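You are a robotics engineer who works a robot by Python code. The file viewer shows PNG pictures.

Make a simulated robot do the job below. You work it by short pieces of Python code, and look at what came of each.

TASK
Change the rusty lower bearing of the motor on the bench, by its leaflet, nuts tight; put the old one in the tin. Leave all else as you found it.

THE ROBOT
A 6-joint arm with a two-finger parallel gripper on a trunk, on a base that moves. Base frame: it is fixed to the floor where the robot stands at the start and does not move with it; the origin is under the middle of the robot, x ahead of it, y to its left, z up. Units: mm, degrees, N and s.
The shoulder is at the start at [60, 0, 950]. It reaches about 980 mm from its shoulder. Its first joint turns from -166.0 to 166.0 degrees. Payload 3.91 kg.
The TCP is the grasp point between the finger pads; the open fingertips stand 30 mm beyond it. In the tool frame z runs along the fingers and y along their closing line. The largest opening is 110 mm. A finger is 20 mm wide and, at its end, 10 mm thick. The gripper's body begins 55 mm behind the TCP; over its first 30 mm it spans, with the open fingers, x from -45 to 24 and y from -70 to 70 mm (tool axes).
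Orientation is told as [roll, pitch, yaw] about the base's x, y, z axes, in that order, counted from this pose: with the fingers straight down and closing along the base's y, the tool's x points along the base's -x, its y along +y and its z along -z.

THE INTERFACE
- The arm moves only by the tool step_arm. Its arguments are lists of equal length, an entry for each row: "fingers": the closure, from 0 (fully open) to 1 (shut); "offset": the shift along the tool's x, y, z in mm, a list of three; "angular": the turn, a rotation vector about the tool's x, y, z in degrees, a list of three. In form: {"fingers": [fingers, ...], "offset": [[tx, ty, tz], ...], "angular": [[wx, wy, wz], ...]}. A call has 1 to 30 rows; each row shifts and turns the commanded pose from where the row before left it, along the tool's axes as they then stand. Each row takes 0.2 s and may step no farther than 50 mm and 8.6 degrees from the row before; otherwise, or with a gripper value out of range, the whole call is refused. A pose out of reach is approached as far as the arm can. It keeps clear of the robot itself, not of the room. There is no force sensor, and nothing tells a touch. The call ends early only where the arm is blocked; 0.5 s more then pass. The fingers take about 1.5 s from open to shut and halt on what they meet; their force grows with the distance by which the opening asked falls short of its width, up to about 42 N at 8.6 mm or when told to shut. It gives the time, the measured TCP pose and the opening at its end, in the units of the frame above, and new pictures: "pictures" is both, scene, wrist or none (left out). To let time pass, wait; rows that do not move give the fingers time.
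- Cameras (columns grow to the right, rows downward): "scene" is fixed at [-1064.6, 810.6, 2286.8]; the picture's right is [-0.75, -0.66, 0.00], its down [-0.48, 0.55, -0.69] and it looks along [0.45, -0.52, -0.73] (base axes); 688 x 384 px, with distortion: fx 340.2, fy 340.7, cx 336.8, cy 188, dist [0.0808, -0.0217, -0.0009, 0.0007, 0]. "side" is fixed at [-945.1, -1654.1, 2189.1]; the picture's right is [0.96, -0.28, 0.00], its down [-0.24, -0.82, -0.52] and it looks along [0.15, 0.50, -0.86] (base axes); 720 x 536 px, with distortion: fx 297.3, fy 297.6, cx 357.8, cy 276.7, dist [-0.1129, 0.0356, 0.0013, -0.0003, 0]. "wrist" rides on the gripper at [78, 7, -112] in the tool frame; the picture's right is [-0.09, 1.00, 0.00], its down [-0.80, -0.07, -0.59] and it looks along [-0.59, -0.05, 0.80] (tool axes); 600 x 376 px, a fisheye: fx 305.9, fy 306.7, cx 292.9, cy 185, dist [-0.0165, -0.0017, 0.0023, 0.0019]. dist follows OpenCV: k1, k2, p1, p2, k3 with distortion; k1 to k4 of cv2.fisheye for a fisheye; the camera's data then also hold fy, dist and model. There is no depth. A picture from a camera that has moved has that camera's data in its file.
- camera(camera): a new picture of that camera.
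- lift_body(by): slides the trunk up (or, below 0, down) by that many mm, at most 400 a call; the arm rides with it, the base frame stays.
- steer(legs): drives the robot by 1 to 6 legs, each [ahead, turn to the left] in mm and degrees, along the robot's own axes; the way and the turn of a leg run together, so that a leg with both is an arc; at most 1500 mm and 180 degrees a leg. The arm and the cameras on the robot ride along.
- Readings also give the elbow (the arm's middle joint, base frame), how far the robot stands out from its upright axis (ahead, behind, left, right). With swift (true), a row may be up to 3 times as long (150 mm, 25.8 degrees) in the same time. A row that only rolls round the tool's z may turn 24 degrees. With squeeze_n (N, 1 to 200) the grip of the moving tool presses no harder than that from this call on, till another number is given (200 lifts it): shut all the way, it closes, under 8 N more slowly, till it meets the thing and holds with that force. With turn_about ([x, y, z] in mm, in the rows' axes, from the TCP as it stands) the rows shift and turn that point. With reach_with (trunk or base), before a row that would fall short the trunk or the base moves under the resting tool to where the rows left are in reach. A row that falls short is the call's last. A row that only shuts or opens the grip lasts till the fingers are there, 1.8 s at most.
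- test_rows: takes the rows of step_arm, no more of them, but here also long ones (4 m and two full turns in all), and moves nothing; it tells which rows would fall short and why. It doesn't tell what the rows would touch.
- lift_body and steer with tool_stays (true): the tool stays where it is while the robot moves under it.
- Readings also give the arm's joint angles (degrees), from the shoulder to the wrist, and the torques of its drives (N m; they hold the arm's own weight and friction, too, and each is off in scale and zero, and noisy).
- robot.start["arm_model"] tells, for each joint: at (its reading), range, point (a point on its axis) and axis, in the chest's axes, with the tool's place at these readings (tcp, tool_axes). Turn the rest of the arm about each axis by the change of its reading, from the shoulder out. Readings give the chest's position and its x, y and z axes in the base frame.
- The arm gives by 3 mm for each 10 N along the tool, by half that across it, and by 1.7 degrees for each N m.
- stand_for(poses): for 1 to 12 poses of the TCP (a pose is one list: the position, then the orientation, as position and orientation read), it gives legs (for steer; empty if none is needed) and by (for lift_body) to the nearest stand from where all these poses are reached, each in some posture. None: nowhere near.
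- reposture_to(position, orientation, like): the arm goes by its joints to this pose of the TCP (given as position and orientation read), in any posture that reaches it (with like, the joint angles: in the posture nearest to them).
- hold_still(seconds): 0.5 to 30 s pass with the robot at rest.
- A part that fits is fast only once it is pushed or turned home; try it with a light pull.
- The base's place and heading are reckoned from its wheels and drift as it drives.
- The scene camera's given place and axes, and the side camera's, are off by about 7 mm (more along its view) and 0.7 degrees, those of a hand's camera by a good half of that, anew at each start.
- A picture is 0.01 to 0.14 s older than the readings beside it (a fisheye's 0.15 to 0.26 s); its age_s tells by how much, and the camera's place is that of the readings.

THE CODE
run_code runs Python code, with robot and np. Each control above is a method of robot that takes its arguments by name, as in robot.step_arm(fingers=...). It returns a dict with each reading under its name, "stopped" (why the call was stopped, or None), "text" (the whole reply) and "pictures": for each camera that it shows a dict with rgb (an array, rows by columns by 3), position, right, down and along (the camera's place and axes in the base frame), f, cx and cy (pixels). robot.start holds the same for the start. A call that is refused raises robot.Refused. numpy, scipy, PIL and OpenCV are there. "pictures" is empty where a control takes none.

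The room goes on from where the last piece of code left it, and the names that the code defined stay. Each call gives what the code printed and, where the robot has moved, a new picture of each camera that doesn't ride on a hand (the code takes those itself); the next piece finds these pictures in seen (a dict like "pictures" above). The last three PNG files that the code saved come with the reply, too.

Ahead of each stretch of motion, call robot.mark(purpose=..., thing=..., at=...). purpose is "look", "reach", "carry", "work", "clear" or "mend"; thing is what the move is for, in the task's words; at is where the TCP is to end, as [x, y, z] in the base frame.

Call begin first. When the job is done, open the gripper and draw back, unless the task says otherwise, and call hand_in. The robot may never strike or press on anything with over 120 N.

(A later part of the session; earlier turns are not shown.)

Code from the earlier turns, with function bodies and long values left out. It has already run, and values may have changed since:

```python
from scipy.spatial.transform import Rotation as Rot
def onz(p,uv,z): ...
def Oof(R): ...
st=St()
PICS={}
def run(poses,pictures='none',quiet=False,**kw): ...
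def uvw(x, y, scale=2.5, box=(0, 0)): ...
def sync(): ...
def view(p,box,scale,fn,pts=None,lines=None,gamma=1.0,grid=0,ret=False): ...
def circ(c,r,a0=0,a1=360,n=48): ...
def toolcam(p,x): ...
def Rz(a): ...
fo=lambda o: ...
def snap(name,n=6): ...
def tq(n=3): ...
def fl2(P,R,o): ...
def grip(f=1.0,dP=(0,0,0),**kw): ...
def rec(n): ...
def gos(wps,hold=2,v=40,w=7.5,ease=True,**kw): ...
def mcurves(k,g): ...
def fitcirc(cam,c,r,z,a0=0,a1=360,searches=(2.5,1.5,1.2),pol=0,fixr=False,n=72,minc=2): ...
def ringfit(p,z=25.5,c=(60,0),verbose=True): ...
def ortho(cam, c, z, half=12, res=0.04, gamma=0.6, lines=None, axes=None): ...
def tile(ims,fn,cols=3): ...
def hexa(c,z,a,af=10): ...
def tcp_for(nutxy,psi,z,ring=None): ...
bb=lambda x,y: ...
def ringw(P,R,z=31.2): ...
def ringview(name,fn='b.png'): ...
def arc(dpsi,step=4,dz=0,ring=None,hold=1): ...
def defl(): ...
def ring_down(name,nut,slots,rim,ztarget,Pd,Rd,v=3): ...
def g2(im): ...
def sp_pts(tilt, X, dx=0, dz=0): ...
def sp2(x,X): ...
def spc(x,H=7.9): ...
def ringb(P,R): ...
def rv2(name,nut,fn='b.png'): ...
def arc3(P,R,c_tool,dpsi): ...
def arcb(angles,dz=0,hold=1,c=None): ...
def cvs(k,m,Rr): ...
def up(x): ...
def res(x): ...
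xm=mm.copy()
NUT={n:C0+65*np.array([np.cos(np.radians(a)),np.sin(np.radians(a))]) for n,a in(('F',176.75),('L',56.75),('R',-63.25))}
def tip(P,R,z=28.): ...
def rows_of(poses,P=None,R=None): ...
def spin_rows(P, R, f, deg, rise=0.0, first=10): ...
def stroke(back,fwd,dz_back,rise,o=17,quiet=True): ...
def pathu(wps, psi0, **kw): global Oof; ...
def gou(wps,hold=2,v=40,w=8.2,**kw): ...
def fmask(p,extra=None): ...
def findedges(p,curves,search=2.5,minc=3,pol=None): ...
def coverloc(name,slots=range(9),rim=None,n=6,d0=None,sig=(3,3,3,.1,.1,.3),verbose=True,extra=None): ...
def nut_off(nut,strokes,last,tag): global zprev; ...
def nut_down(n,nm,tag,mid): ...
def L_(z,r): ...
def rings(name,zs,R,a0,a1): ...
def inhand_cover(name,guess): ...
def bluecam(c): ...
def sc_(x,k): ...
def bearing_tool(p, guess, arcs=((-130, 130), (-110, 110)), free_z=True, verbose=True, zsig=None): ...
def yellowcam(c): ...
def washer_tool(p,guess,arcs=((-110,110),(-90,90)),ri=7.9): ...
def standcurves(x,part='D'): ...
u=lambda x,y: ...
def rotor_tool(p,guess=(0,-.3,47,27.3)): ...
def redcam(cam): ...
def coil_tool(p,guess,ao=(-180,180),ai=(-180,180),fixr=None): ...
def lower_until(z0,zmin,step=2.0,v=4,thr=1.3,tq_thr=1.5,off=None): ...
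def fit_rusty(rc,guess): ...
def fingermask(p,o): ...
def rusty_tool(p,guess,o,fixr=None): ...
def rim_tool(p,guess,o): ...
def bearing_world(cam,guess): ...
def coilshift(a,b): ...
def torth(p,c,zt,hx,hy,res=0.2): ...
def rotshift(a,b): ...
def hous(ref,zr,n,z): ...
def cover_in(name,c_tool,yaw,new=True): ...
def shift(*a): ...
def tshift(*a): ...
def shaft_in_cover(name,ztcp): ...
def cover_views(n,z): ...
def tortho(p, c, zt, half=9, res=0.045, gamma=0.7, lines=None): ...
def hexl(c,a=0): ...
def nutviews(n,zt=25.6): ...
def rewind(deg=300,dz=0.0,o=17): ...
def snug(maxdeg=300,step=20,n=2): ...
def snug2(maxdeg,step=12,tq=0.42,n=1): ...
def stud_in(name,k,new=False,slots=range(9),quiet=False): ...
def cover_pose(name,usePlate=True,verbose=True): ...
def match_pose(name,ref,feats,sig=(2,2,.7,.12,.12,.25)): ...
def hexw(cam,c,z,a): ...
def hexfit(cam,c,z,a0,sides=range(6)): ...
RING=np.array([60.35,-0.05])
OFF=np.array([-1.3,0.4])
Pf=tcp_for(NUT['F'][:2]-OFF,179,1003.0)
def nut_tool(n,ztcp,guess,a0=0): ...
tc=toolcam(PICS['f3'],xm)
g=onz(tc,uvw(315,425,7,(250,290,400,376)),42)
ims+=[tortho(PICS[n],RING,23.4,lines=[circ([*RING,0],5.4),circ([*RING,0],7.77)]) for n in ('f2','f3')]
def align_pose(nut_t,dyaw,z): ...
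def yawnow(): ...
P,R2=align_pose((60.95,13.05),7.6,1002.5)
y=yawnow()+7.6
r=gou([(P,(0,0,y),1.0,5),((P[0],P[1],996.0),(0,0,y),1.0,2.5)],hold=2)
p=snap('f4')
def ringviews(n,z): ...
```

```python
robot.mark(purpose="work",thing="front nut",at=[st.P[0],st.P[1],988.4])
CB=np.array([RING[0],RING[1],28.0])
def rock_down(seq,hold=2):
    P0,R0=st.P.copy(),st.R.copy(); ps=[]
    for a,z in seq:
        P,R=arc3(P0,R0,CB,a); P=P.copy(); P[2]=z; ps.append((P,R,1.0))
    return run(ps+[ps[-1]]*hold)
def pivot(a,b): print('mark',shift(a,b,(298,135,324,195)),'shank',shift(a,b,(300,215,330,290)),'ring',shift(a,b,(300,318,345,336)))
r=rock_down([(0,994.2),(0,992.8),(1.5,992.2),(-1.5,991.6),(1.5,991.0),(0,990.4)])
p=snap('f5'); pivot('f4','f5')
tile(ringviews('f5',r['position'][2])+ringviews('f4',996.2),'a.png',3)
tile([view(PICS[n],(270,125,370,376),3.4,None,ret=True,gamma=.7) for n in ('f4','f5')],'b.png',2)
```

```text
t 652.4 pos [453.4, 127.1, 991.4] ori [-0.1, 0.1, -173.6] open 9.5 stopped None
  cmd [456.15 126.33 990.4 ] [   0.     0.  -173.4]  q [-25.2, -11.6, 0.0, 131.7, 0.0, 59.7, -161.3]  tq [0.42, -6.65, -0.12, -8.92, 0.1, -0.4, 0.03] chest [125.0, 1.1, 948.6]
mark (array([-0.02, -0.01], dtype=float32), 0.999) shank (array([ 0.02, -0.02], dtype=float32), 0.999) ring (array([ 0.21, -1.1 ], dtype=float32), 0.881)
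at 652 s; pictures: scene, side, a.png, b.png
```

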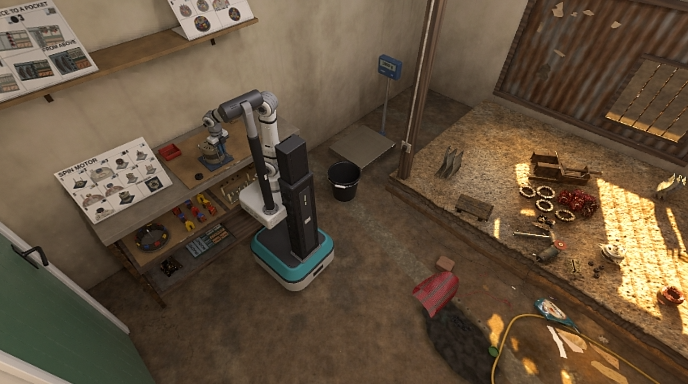

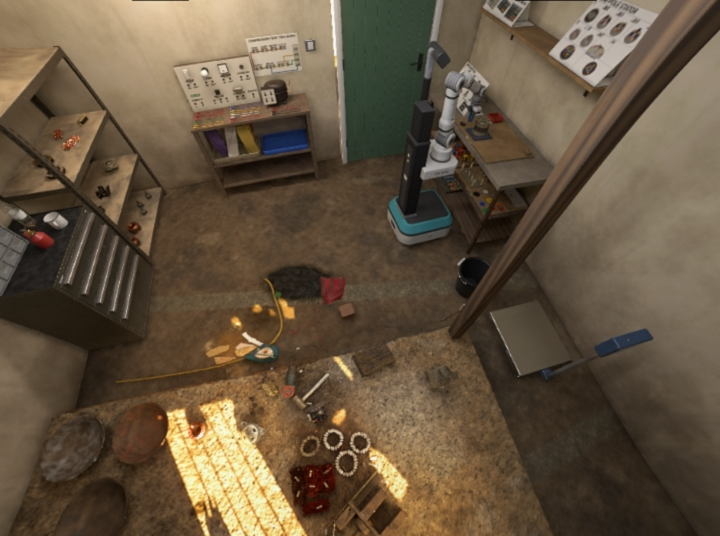

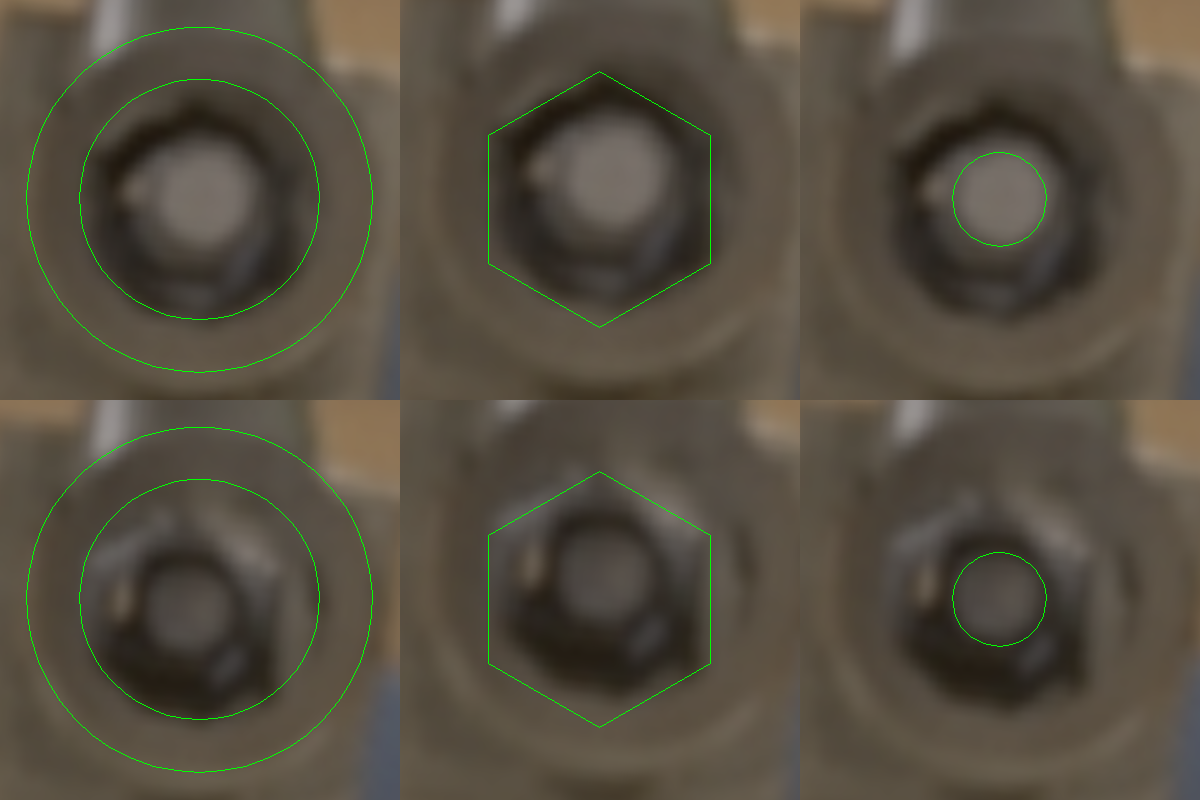

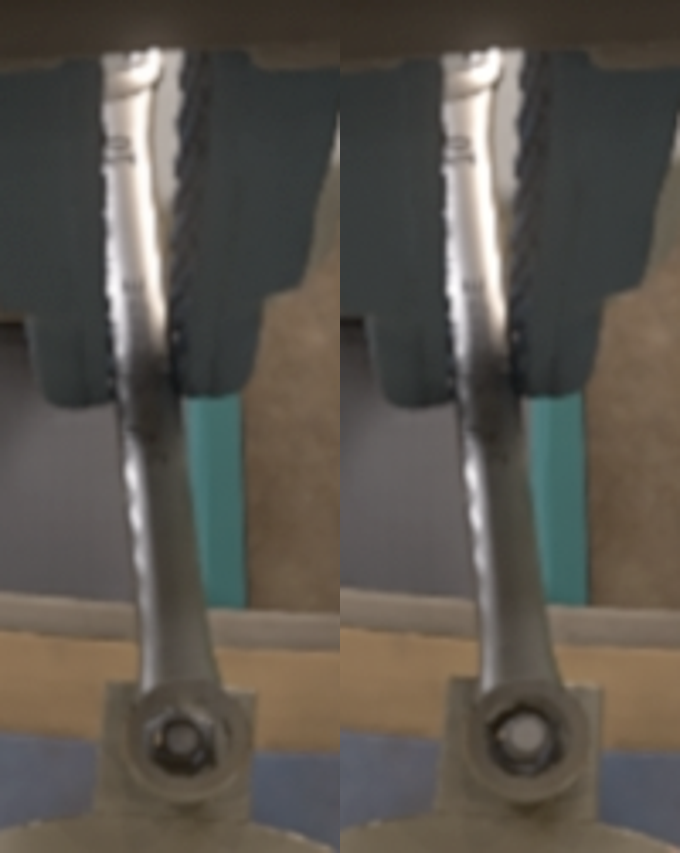

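```python
r=rock_down([(0,989.3),(0,988.1)]); p=snap('f6'); pivot('f4','f6')
tile(ringviews('f6',r['position'][2])+ringviews('F9',989.5),'a.png',3)
```

```text
t 653.3 pos [453.6, 126.2, 989.2] ori [-0.1, 0.2, -173.5] open 9.5 stopped None
  cmd [456.15 126.33 988.1 ] [   0.     0.  -173.4]  q [-25.1, -11.4, 0.0, 132.0, 0.1, 59.3, -161.4]  tq [0.13, -6.39, -0.17, -9.21, 0.08, 0.02, 0.04] chest [125.0, 1.2, 948.6]
mark (array([-0.02, -0.04], dtype=float32), 0.998) shank (array([ 0.01, -0.  ], dtype=float32), 0.999) ring (array([ 0.05, -1.08], dtype=float32), 0.894)
at 653 s; pictures: scene, side, a.png
```

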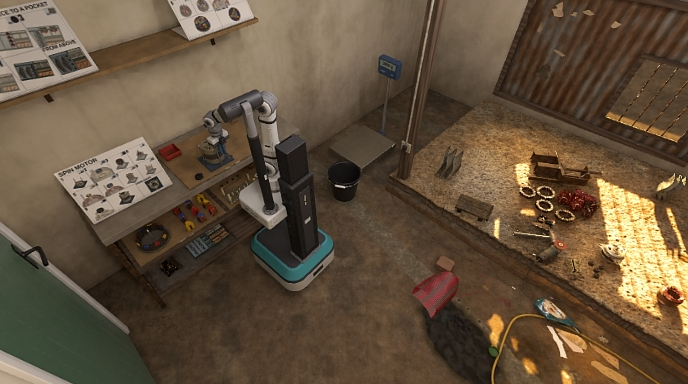

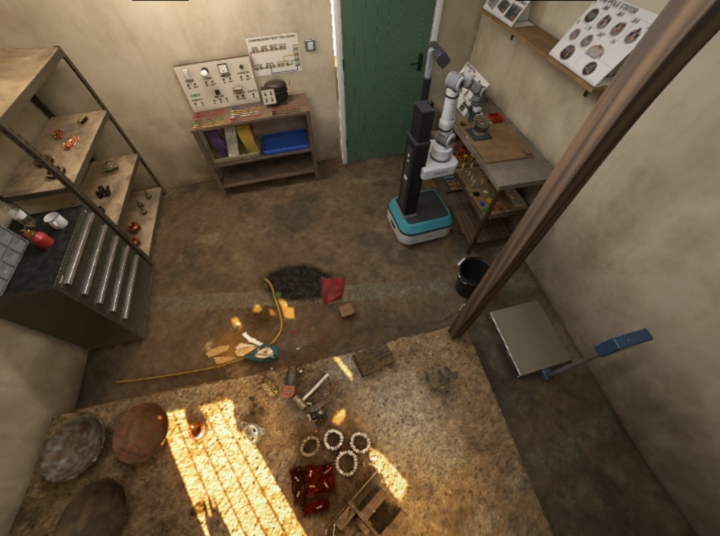

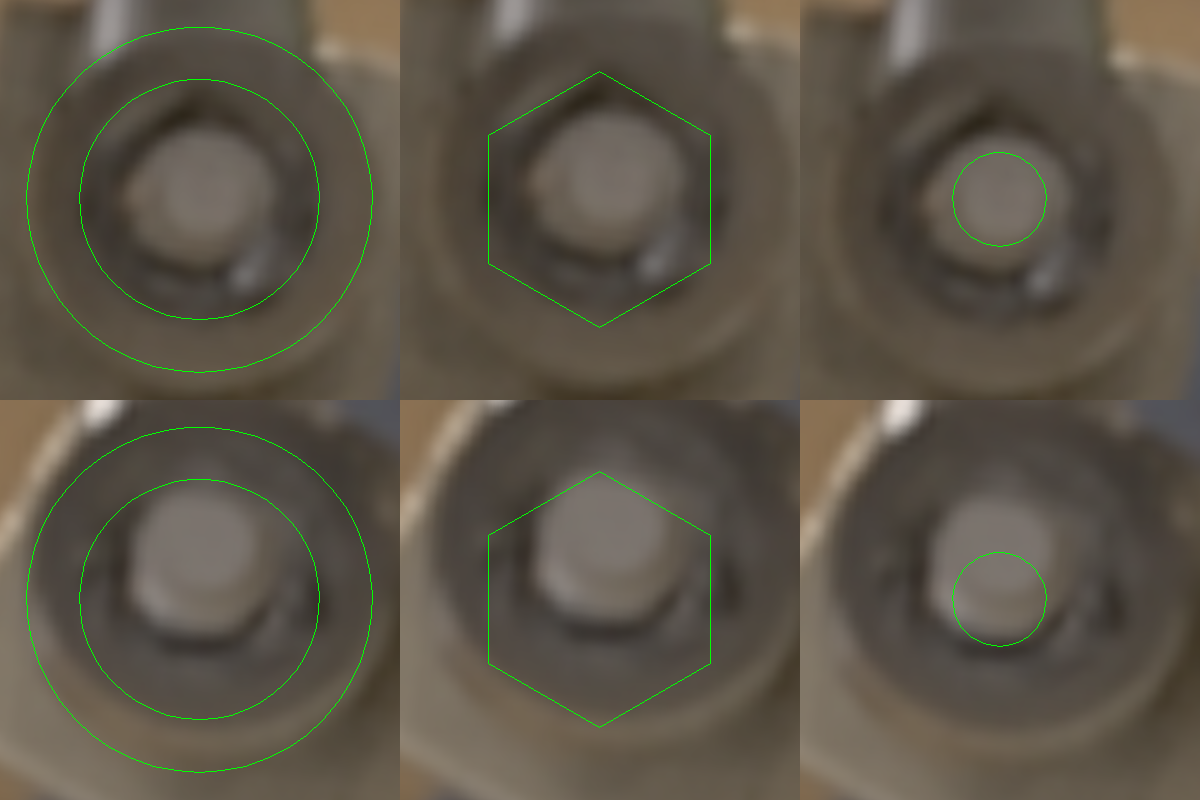

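```python
AM=robot.start['arm_model']; print(AM if not isinstance(AM,dict) else {k:(v if k!='joints' else v[:2]) for k,v in AM.items()})
print([k for k in st.last.keys()])
```

```text
{'at': [-10.04, -8.89, 0.0, 112.02, 0.0, 76.87, 10.03], 'range': [[-164.0, 164.0], [-84.0, 118.0], [0.0, 0.0], [2.0, 147.0], [-164.0, 164.0], [-115.0, 115.0], [-172.0, 172.0]], 'point': [[60.0, 0.0, -159.8], [60.0, 0.0, 0.2], [41.7, -3.3, 118.7], [35.9, -4.3, 401.2], [157.8, 17.3, 411.1], [399.1, 60.0, 354.0], [399.1, 60.0, 284.0]], 'axis': [[0.0, 0.0, -1.0], [-0.1743, 0.9847, 0.0], [0.0, 0.0, 0.0], [-0.1743, 0.9847, 0.0], [0.959, 0.1697, -0.2271], [-0.1743, 0.9847, -0.0001], [0.0001, 0.0, -1.0]], 'slides': [False, False, False, False, False, False, False], 'tcp': [399.1, 60.0, 149.0], 'tool_axes': [[-1.0, -0.0001, -0.0001], [-0.0001, 1.0, 0.0], [0.0001, 0.0, -1.0]]}
['stopped', 'text', 'clock', 'position', 'orientation', 'opening', 'joint angles', 'joint torques', 'elbow', "joints allow a turn about the tool's z of", 'trunk travel left (down, up)', 'robot x, y, heading', 'stands out', 'chest position', 'chest axes', 'pictures']
at 653 s; pictures: none, as the robot has not moved
```

```python
def fk_axes(q):
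    Rc=np.eye(3); tc=np.zeros(3); pts=[];axs=[]
    for i in range(7):
        a=np.array(AM['axis'][i],float); p0=np.array(AM['point'][i],float)
        pts.append(Rc@p0+tc); axs.append(Rc@a)
        if np.linalg.norm(a)>0.5:
            Ri=Rot.from_rotvec(a/np.linalg.norm(a)*np.radians(q[i]-AM['at'][i])).as_matrix()
            tc=tc+Rc@(p0-Ri@p0); Rc=Rc@Ri
    return np.array(pts),np.array(axs),Rc@np.array(AM['tcp'])+tc,Rc@np.array(AM['tool_axes']).T
T0=np.array([0.28,0,0,0,0.05,0.06,0.04]); SG=np.array([0.25,1,1,1,0.06,0.1,0.03])
def nut_torque(r):
    pts,axs,tcp,Rt=fk_axes(r['joint angles']); c=tcp+Rt@CB; idx=[0,4,5,6]
    A=np.array([np.r_[np.cross(axs[i],(c-pts[i])/1000)[:2],axs[i][2]] for i in idx]); b=(np.array(r['joint torques'])-T0)[idx]
    w=np.linalg.lstsq(A/SG[idx,None],b/SG[idx],rcond=None)[0]   # force and torque that the ring puts on the nut
    return w
def pull(angles,tmax,dz=0):
    P0,R0=st.P.copy(),st.R.copy(); prev=0
    for a in angles:
        n=int(np.ceil(abs(a-prev)/5)); ps=[(*arc3(P0,R0,CB,-(prev+(a-prev)*k/n)),1.0) for k in range(1,n+1)]; prev=a
        r=run(ps,quiet=True); w=nut_torque(r); lag=(r['orientation'][2]-Oof(st.R)[2]+180)%360-180
        print('pull',a,'yaw',r['orientation'][2],'lag',round(lag,1),'F',w[:2].round(1),'T',round(-w[2],2),'tq7',r['joint torques'][6],'open',r['opening'],'z',r['position'][2])
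        if r['stopped'] or -w[2]>tmax or r['opening']>10.0: return a,-w[2]
    return a,-w[2]
print(nut_torque(st.last))
print(pull([10,20,30,40],0.9)); p=snap('f7'); pivot('f6','f7')
```

```text
[ 0.07  0.25 -0.01]
pull 10 yaw 177.0 lag 0.4 F [0.4 5.5] T 0.35 tq7 0.07 open 9.5 z 989.7
pull 20 yaw 166.6 lag 0.0 F [0.6 5.5] T 0.4 tq7 0.09 open 9.5 z 989.6
pull 30 yaw 157.2 lag 0.6 F [1.5 5.6] T 0.55 tq7 0.25 open 9.5 z 989.4
pull 40 yaw 147.2 lag 0.6 F [3.5 7.2] T 0.71 tq7 0.26 open 9.6 z 988.5
(40, np.float64(0.7072185164808789))
mark (array([-1.4 , -1.23], dtype=float32), 0.422) shank (array([-0.59,  0.56], dtype=float32), 0.776) ring (array([0.77, 0.76], dtype=float32), 0.513)
at 656 s; pictures: scene, side
```

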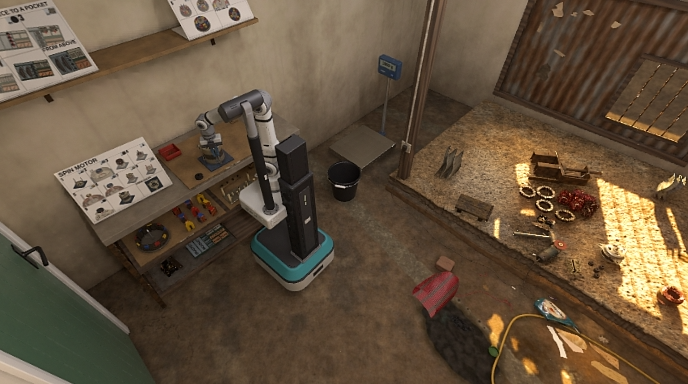

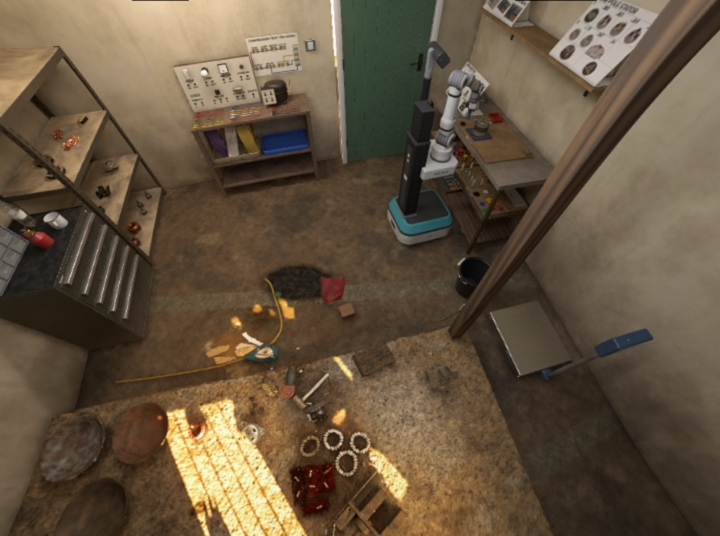

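```python
print(pull([10,20,28,35],1.5)); r=run([(st.P,st.R,1.0)]*2,quiet=True); print(nut_torque(r)); p=snap('f8'); pivot('f6','f8')
s=stud_in('f8','F'); cover_pose('f8')
tile(ringviews('f8',r['position'][2])+ringviews('f6',989.2),'a.png',3)
tile([view(PICS[n],(270,125,370,376),3.4,None,ret=True,gamma=.7) for n in ('f6','f8')],'b.png',2)
```

```text
pull 10 yaw 137.2 lag 0.6 F [2.9 5. ] T 0.63 tq7 0.3 open 9.6 z 988.3
pull 20 yaw 127.5 lag 0.9 F [5.8 7.4] T 0.9 tq7 0.38 open 9.6 z 988.6
pull 28 yaw 119.7 lag 1.1 F [5.7 5.3] T 0.86 tq7 0.43 open 9.6 z 989.7
pull 35 yaw 112.6 lag 1.0 F [6.9 6.3] T 1.04 tq7 0.54 open 9.8 z 988.4
(35, np.float64(1.0410537988167332))
[ 3.58  4.73 -0.59]
mark (array([ 0.45, -0.31], dtype=float32), 0.773) shank (array([ -1.86, -10.66], dtype=float32), 0.755) ring (array([ 1.12, -0.35], dtype=float32), 0.356)
f8 stud F in tool [60.64 -1.42 21.46] TCP [489.9  188.33 989.07] yaw 112.51 rms 0.09 88 84
f8 tilt 0.31 toward -121 centre [ 0.59 -0.45 -0.07] ears dz {'F': np.float64(-0.23), 'L': np.float64(0.28), 'R': np.float64(-0.26)}
at 660 s; pictures: scene, side, a.png, b.png
```

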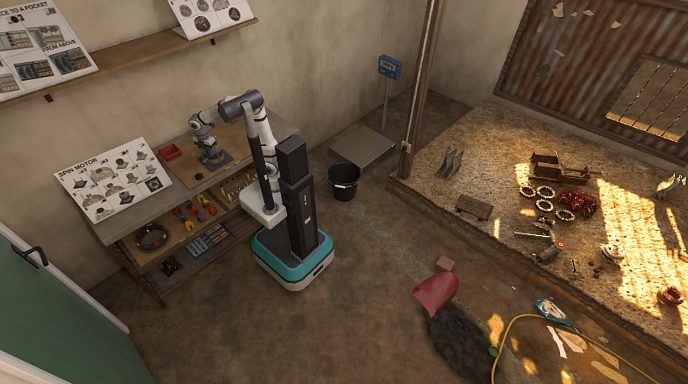

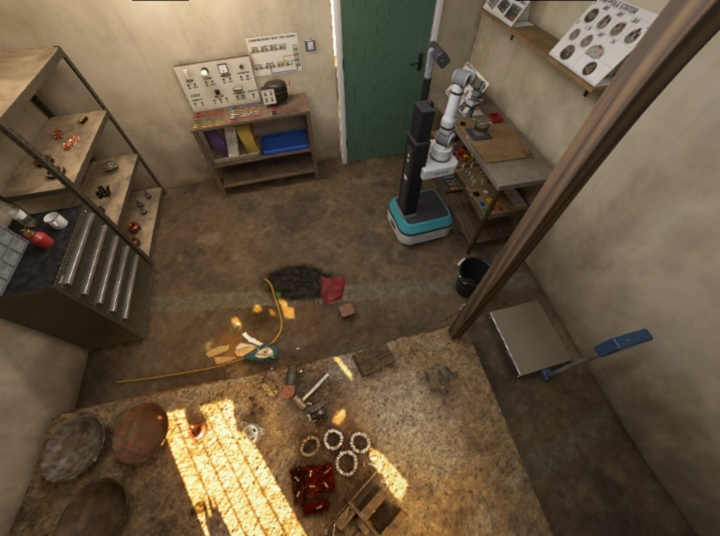

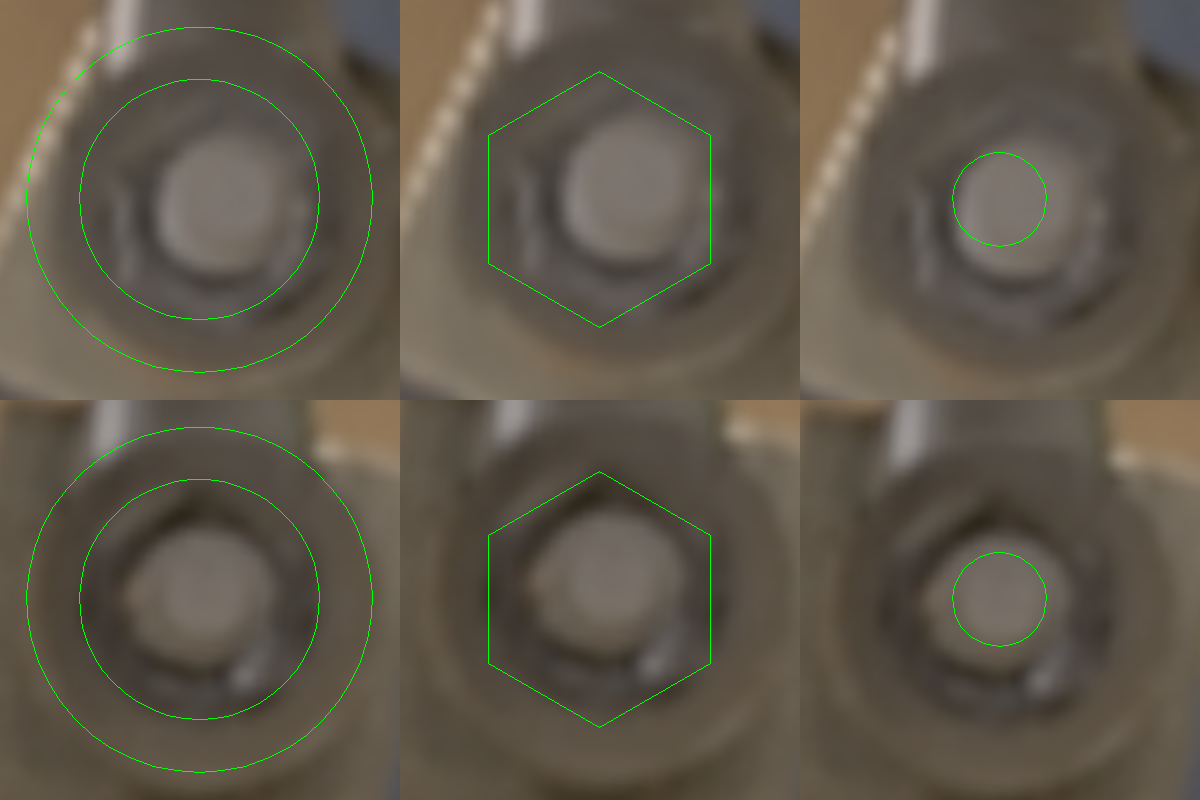

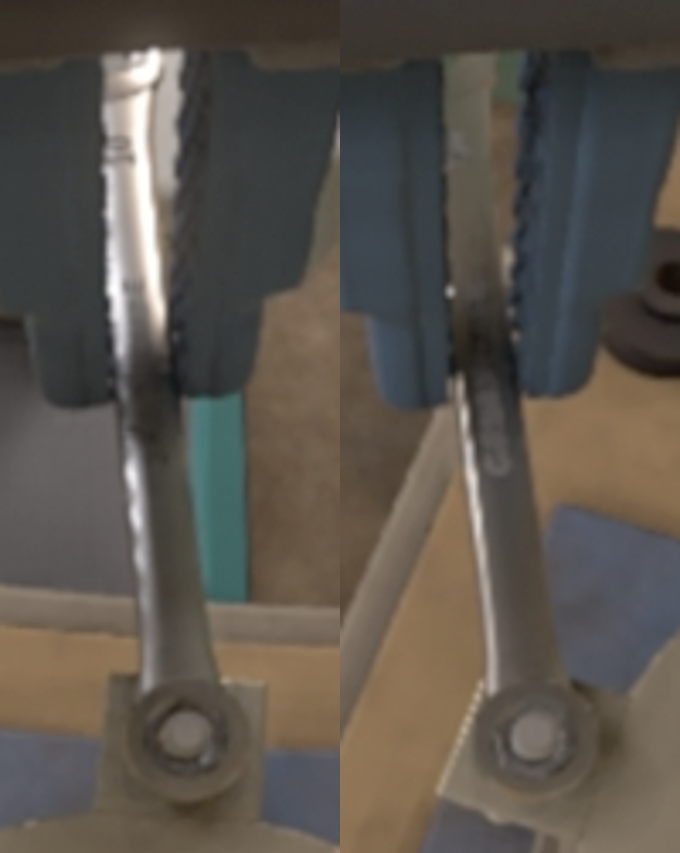

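```python
print(pull([6,12],1.45)); r=run([(st.P,st.R,1.0)],quiet=True); print(nut_torque(r),r['orientation']); p=snap('f9')
tile(ringviews('f9',r['position'][2]),'a.png',3)
```

```text
pull 6 yaw 106.7 lag 1.1 F [5.7 5.1] T 1.06 tq7 0.65 open 9.8 z 988.8
pull 12 yaw 100.9 lag 1.3 F [6.4 4.7] T 1.07 tq7 0.66 open 9.8 z 988.4
(12, np.float64(1.0669402828464012))
[ 5.45  4.17 -0.95] [0.4, -0.1, 100.8]
at 662 s; pictures: scene, side, a.png
```

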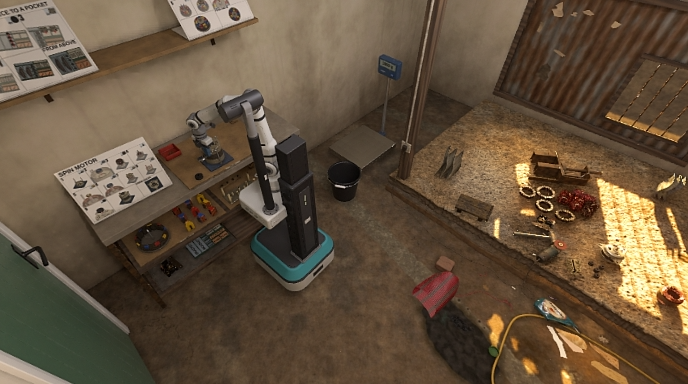

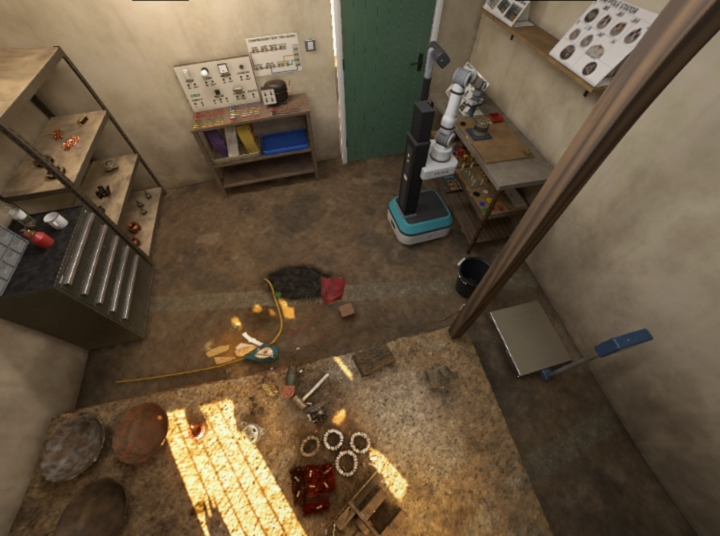

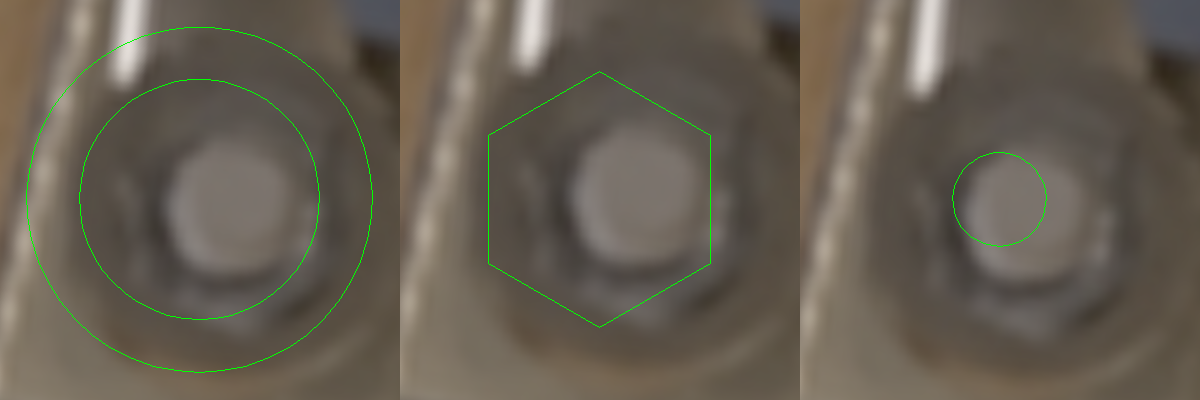

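```python
def ring_off(back=4,ztop=1004):
    P0,R0=st.P.copy(),st.R.copy(); P,R=arc3(P0,R0,CB,back); ps=[(P,R,1.0)]
    for z in (990.5,993,997,ztop): ps.append((np.r_[P[:2],z],R,1.0))
    return run(ps)
robot.mark(purpose="clear",thing="front nut",at=[st.P[0],st.P[1],1004])
r=ring_off(5)
Pl=tcp_for(NUT['L'][:2]-OFF,68,1003.0); print(Pl)
robot.mark(purpose="carry",thing="spanner",at=[Pl[0],Pl[1],988.5])
side=np.array([-np.sin(np.radians(68)),np.cos(np.radians(68))])*14
r=gou([((540,225,1010),(0,0,92),1.0,22),((Pl[0]+side[0],Pl[1]+side[1],1003),(0,0,68),1.0,18)],hold=3)
p=snap('g1'); pivot('f3','g1')
tc=toolcam(p,xm); x,s,ims=nut_tool('g1',1003.3,(60.5,-14))
ims+=[tortho(PICS[n],RING,23.4,lines=[circ([*RING,0],5.4),circ([*RING,0],8.15)]) for n in ('f3','g1')]
tile(ims,'a.png',3); tile([view(PICS[n],(270,125,370,376),3.4,None,ret=True,gamma=.7) for n in ('f3','g1')],'b.png',2)
```

```text
t 663.4 pos [497.7, 191.5, 1004.7] ori [-0.1, -0.2, 104.4] open 9.5 stopped None
  cmd [ 500.83  191.7  1004.  ] [  0.    0.  104.6]  q [-31.4, -2.2, 0.0, 120.4, 0.2, 61.6, -73.1]  tq [0.59, -11.02, -0.14, -8.79, -0.01, 0.06, 0.02] chest [124.8, 0.5, 950.3]
[ 638.82  239.07 1003.  ]
t 665.9 pos [622.8, 246.0, 1003.7] ori [-0.3, 0.1, 67.9] open 9.5 stopped None
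  cmd [ 625.84  244.32 1003.  ] [ 0.  0. 68.]  q [-29.3, 16.2, 0.0, 97.6, -0.2, 66.2, -38.5]  tq [0.26, -20.23, 0.03, -9.04, -0.01, 0.11, 0.01] chest [124.7, 1.0, 949.5]
mark (array([ 8.34, -2.3 ], dtype=float32), 0.584) shank (array([nan, nan]), 0) ring (array([-1.14,  2.45], dtype=float32), 0.695)
g1 hex [ 61.   -13.6   -8.44] 0.29 14 stud [ 60.73 -13.53   2.75] 0.47
at 666 s; pictures: scene, side, a.png, b.png
```

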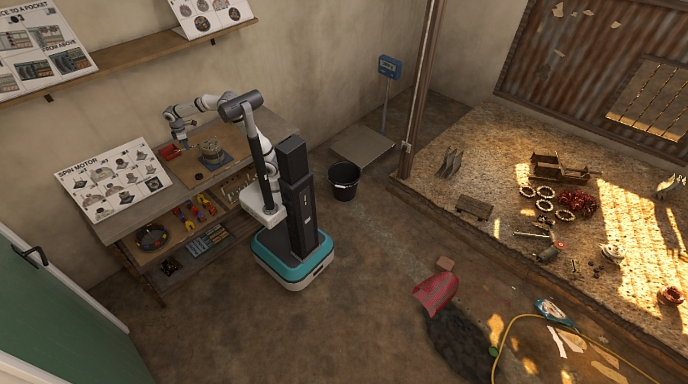

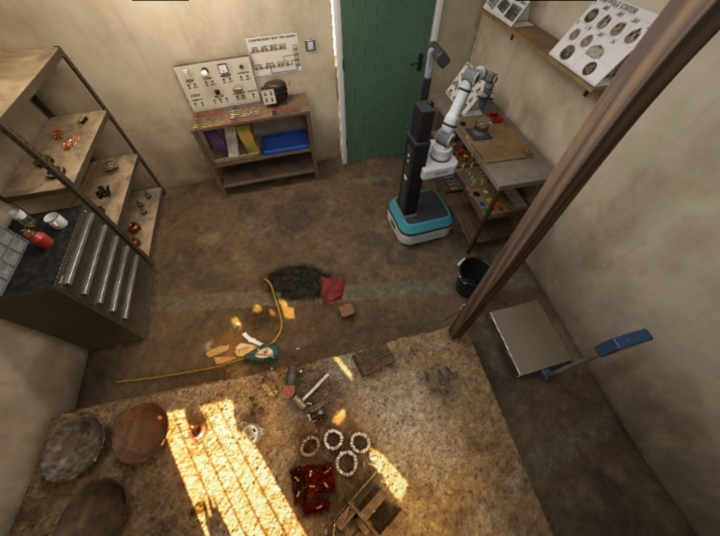

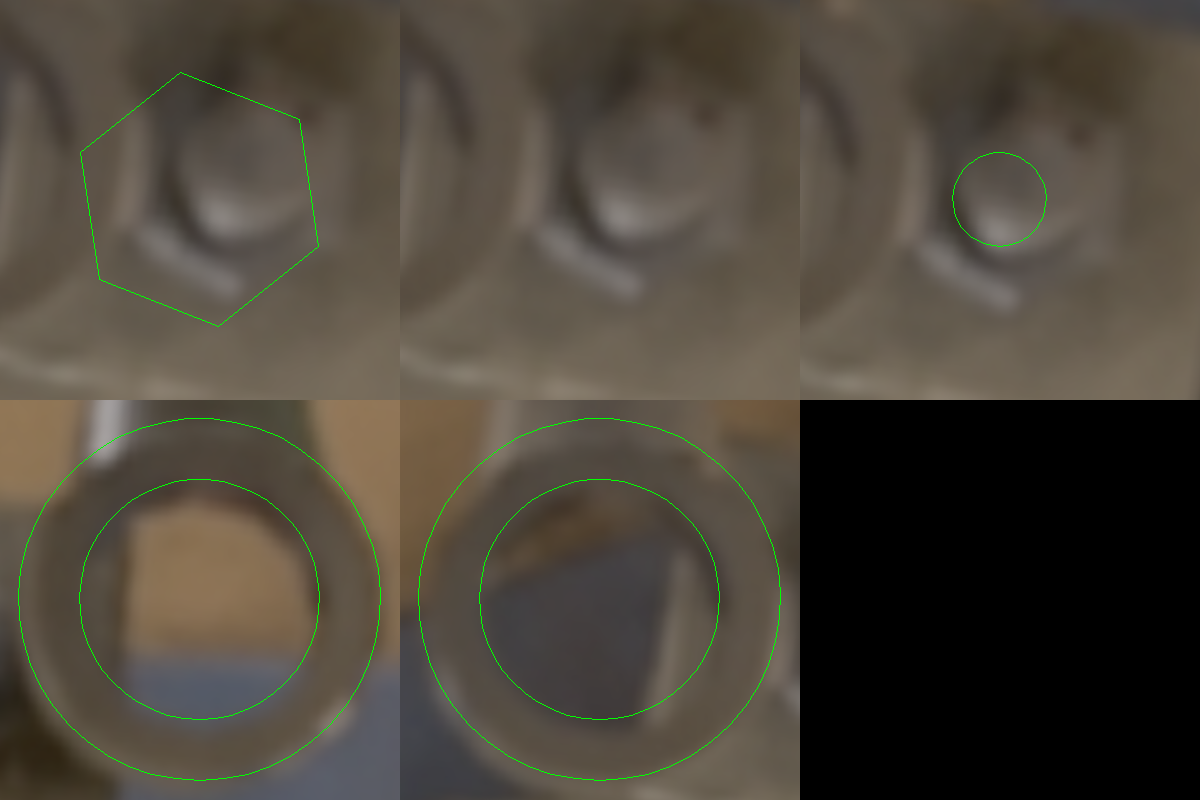

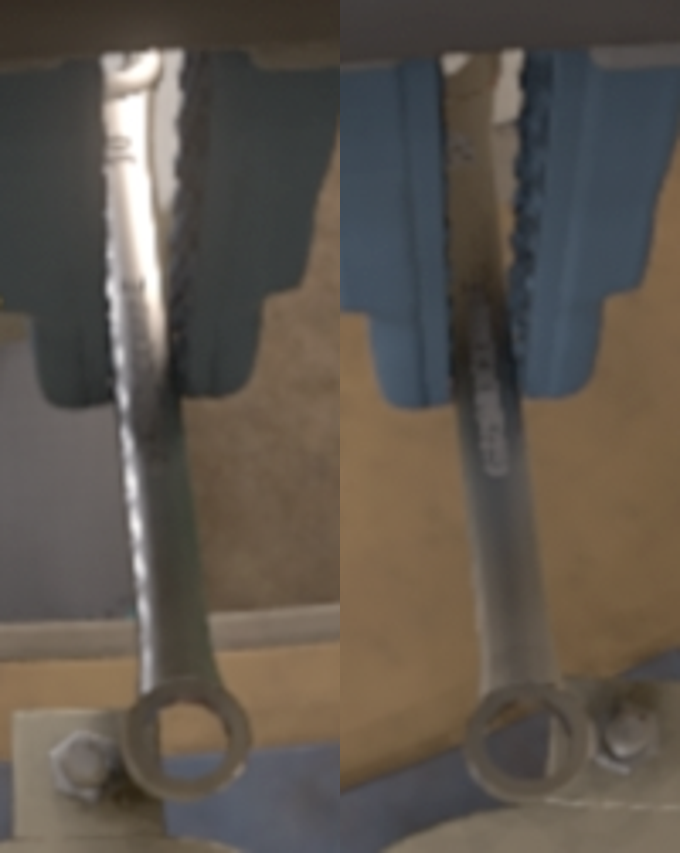

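```python
RING=np.array([60.7,-0.2]); CB=np.array([RING[0],RING[1],28.0])
P,R2=align_pose((59.9,-14.9),-1.5,1003); y=yawnow()-1.5; print(P,y)
r=gou([(P,(0,0,y),1.0,5),((P[0],P[1],996.5),(0,0,y),1.0,2.5)],hold=2)
p=snap('g2'); z=r['position'][2]
tile(ringviews('g2',997.0)+[tortho(p,RING,23.4,gamma=.5),tortho(p,RING,997-961.0,gamma=.5),tortho(p,RING,997-967.7,gamma=.5)],'a.png',3)
```

```text
[ 641.24  238.94 1003.  ] 66.50000000000001
t 668.0 pos [638.2, 239.3, 997.4] ori [-0.1, 0.2, 66.5] open 9.5 stopped None
  cmd [641.24 238.94 996.5 ] [ 0.   0.  66.5]  q [-27.9, 18.1, 0.0, 95.9, -0.2, 66.1, -38.6]  tq [0.21, -20.89, -0.43, -9.25, 0.0, 0.05, 0.07] chest [124.7, 0.9, 949.5]
at 668 s; pictures: scene, side, a.png
```

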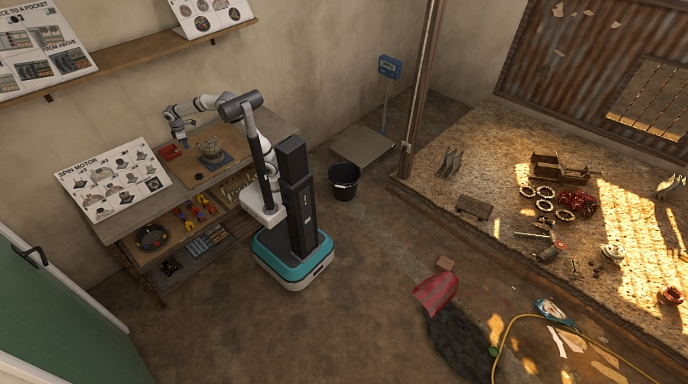

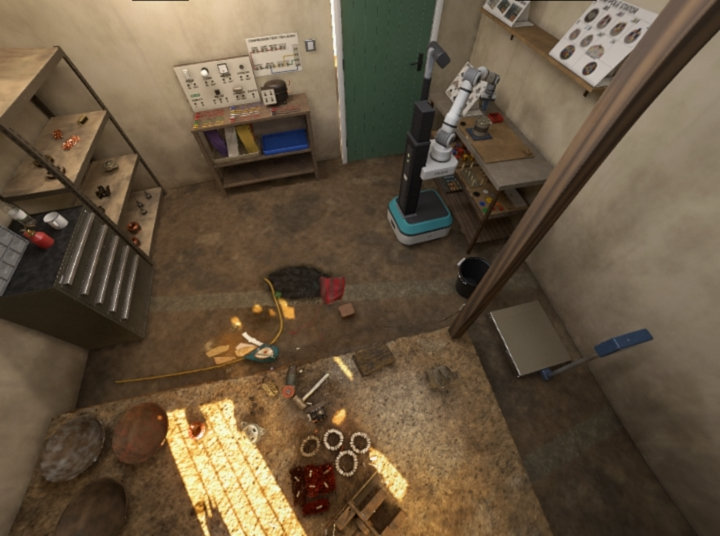

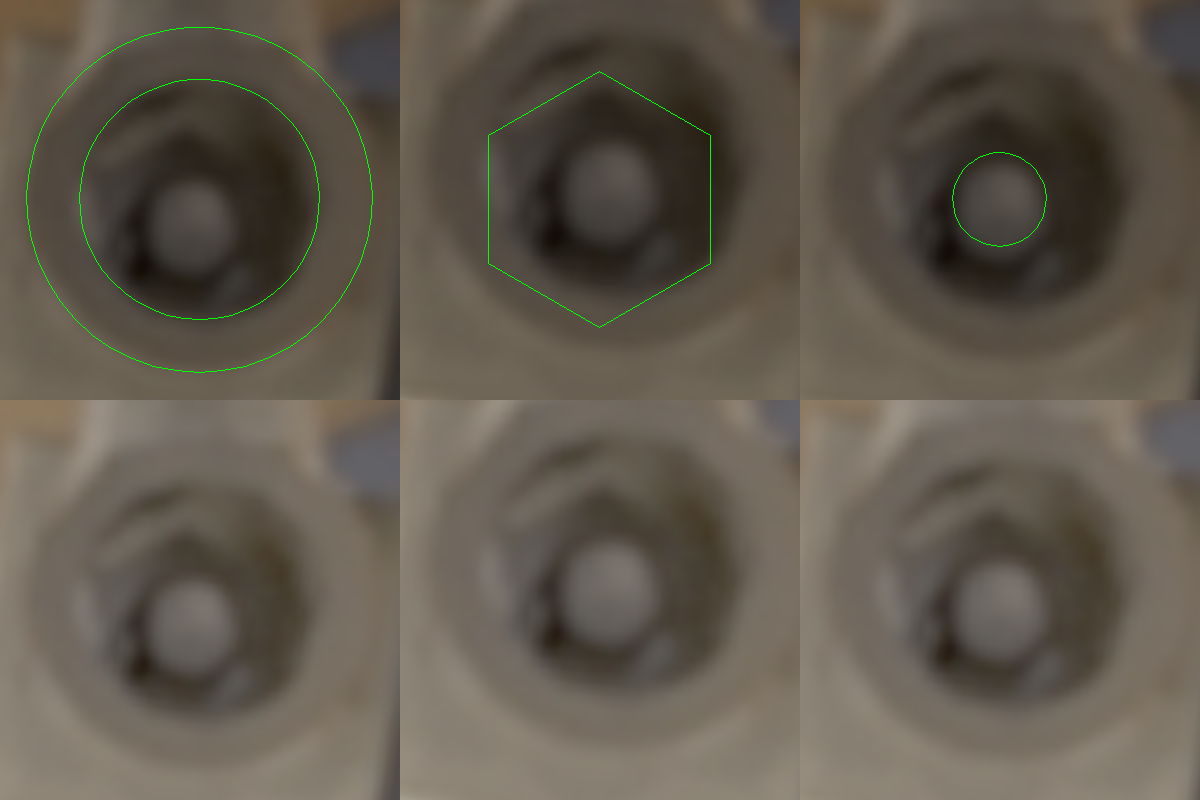

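```python
robot.mark(purpose="work",thing="left nut",at=[st.P[0],st.P[1],988.6])
Pn=st.P+st.R@[0.55,0,0]; Pn[2]=995.0
r=run([(Pn,st.R.copy(),1.0)],quiet=True)
r=rock_down([(0,993.6),(1.5,992.8),(-1.5,992.1),(1.5,991.4),(0,990.7)])
p=snap('g3'); pivot('g2','g3')
tile(ringviews('g3',r['position'][2]),'a.png',3)
```

```text
t 669.9 pos [637.8, 240.1, 991.1] ori [0.2, 0.0, 66.6] open 9.5 stopped None
  cmd [641.02 238.44 990.7 ] [ 0.   0.  66.5]  q [-27.7, 18.3, 0.0, 96.6, 0.3, 65.2, -38.8]  tq [0.07, -20.88, -0.16, -8.78, 0.08, 0.22, 0.07] chest [124.6, 0.9, 949.5]
mark (array([-0.03, -0.11], dtype=float32), 0.966) shank (array([0.02, 0.01], dtype=float32), 0.998) ring (array([-0.14,  0.37], dtype=float32), 0.934)
at 670 s; pictures: scene, side, a.png
```

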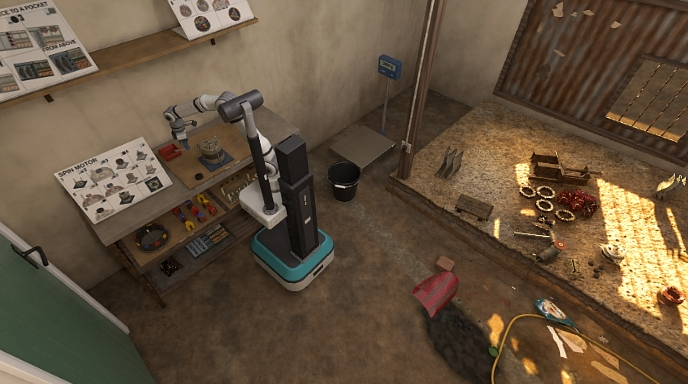

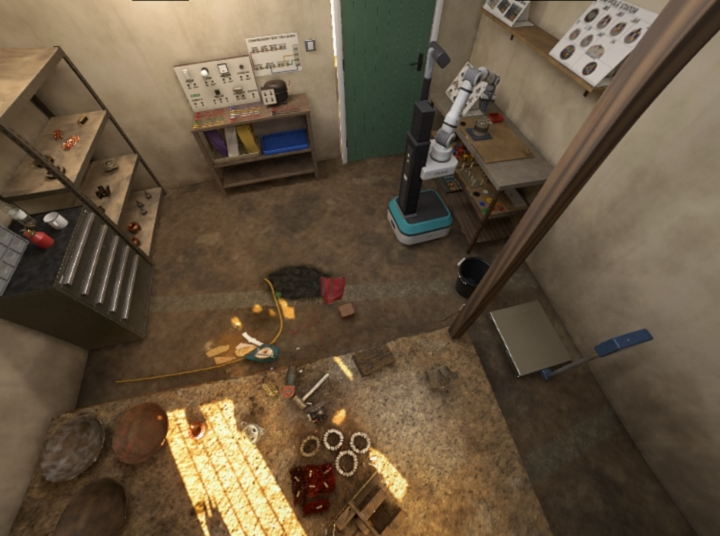

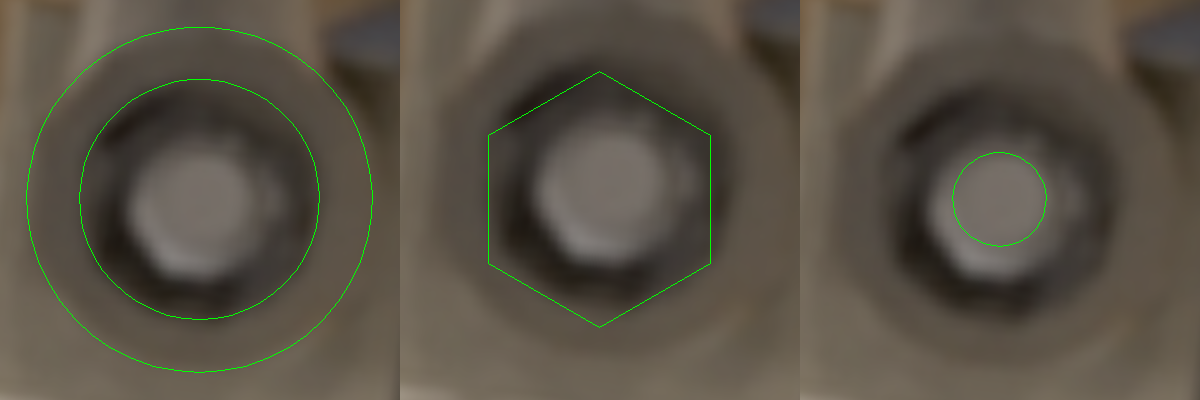

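```python
r=rock_down([(0,989.4),(0,988.3)],hold=1); p=snap('g4'); pivot('g2','g4')
if abs(shift('g2','g4',(298,135,324,195))[0][1])<1.2:
    print(pull([20,40,60,72,80,87],1.45)); r=run([(st.P,st.R,1.0)],quiet=True); print(nut_torque(r),r['orientation']); p=snap('g5')
    s=stud_in('g5','L'); cover_pose('g5')
    tile(ringviews('g5',r['position'][2]),'a.png',3)
```

```text
t 670.6 pos [639.4, 240.7, 989.9] ori [0.2, -0.1, 66.6] open 9.5 stopped None
  cmd [641.02 238.44 988.3 ] [ 0.   0.  66.5]  q [-27.7, 18.3, 0.0, 96.8, 0.3, 64.8, -38.9]  tq [0.79, -19.74, -0.4, -7.79, -0.14, 0.73, 0.05] chest [124.8, 1.1, 949.6]
mark (array([-0.01, -0.12], dtype=float32), 0.966) shank (array([0.03, 0.03], dtype=float32), 0.998) ring (array([-0.12,  0.1 ], dtype=float32), 0.956)
pull 20 yaw 46.9 lag 0.4 F [-0.1 -2.5] T 0.39 tq7 0.34 open 9.6 z 990.1
pull 40 yaw 26.8 lag 0.3 F [ 0.4 -4.5] T 0.49 tq7 0.28 open 9.6 z 989.0
pull 60 yaw 7.5 lag 1.0 F [-0.7 -6.6] T 0.81 tq7 0.47 open 9.6 z 990.1
pull 72 yaw -4.6 lag 0.9 F [-3.6 -7. ] T 0.95 tq7 0.55 open 9.5 z 988.8
pull 80 yaw -12.6 lag 0.9 F [-2.9 -8.7] T 1.11 tq7 0.58 open 9.5 z 989.4
pull 87 yaw -19.4 lag 1.1 F [-3.  -8.5] T 1.17 tq7 0.63 open 9.8 z 988.1
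(87, np.float64(1.1657373416890924))
[-4.08 -8.34 -1.08] [0.4, 0.0, -19.6]
g5 stud L in tool [59.99 -1.98 21.48] TCP [672.28 165.64 989.15] yaw -19.08 rms 0.1 121 114
g5 tilt 0.28 toward 83 centre [-0.87 -0.48 -1.37] ears dz {'F': np.float64(-1.35), 'L': np.float64(-1.65), 'R': np.float64(-1.1)}
at 677 s; pictures: scene, side, a.png
```

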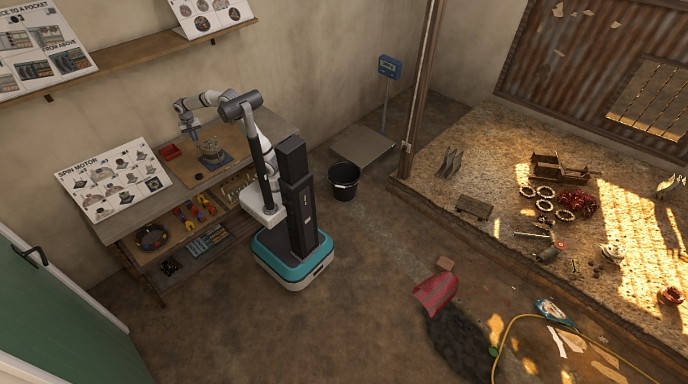

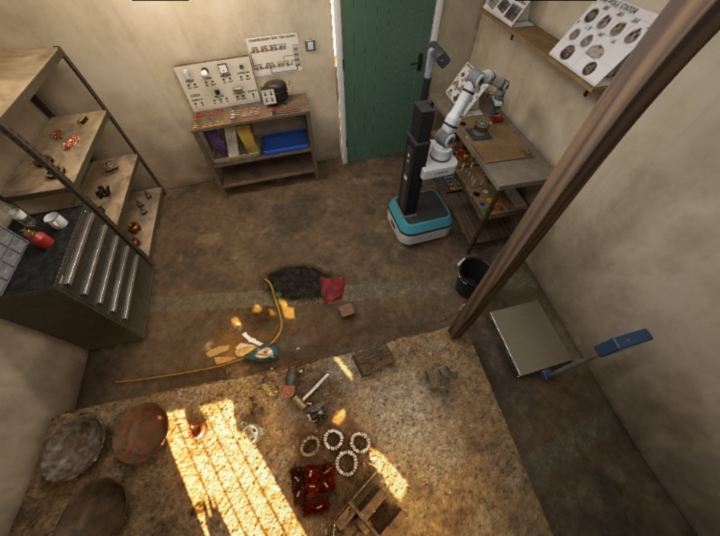

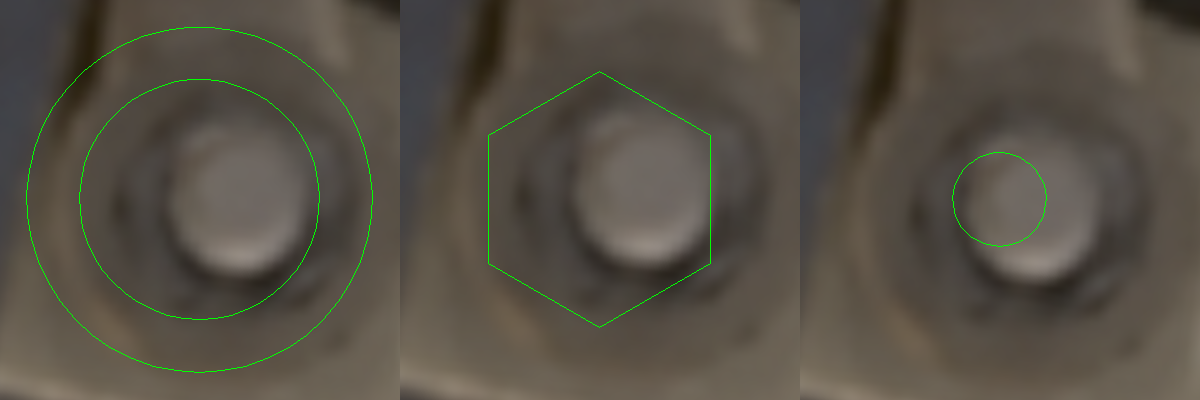

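```python
robot.mark(purpose="clear",thing="left nut",at=[st.P[0],st.P[1],1004])
r=ring_off(5)
Pr=tcp_for(NUT['R'][:2]-OFF,-52,1003.0); print(Pr)
robot.mark(purpose="carry",thing="spanner",at=[Pr[0],Pr[1],988.5])
side=np.array([-np.sin(np.radians(-52)),np.cos(np.radians(-52))])*15
r=gou([((690,110,1010),(0,0,-28),1.0,22),((Pr[0]+side[0],Pr[1]+side[1],1003),(0,0,-52),1.0,18)],hold=3)
p=snap('h1')
x,s,ims=nut_tool('h1',1003.3,(60.5,-15))
ims+=[tortho(PICS[n],RING,23.4,lines=[circ([*RING,0],5.4),circ([*RING,0],8.15)]) for n in ('g1','h1')]
tile(ims,'a.png',3); tile([view(PICS[n],(270,125,390,376),3.4,None,ret=True,gamma=.7) for n in ('g1','h1')],'b.png',2)
```

```text
t 678.5 pos [673.4, 167.4, 1004.8] ori [0.2, 0.1, -15.6] open 9.7 stopped None
  cmd [ 675.54  166.66 1004.  ] [  0.    0.  -15.5]  q [-18.7, 18.1, 0.0, 94.6, 0.3, 67.2, 34.2]  tq [-0.22, -20.31, -0.22, -9.51, -0.01, 0.12, 0.04] chest [124.7, 0.9, 949.5]
[ 647.4    22.99 1003.  ]
t 681.0 pos [655.7, 33.9, 1003.4] ori [0.1, -0.2, -52.1] open 9.7 stopped None
  cmd [ 659.22   32.22 1003.  ] [  0.   0. -52.]  q [-4.1, 12.2, 0.0, 103.0, -0.2, 64.7, 56.3]  tq [0.36, -17.72, -0.42, -9.3, 0.08, 0.01, 0.02] chest [124.6, 0.9, 949.5]
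h1 hex [ 60.54 -15.13   8.6 ] 0.37 24 stud [ 60.52 -15.53   3.1 ] 0.31
at 681 s; pictures: scene, side, a.png, b.png
```

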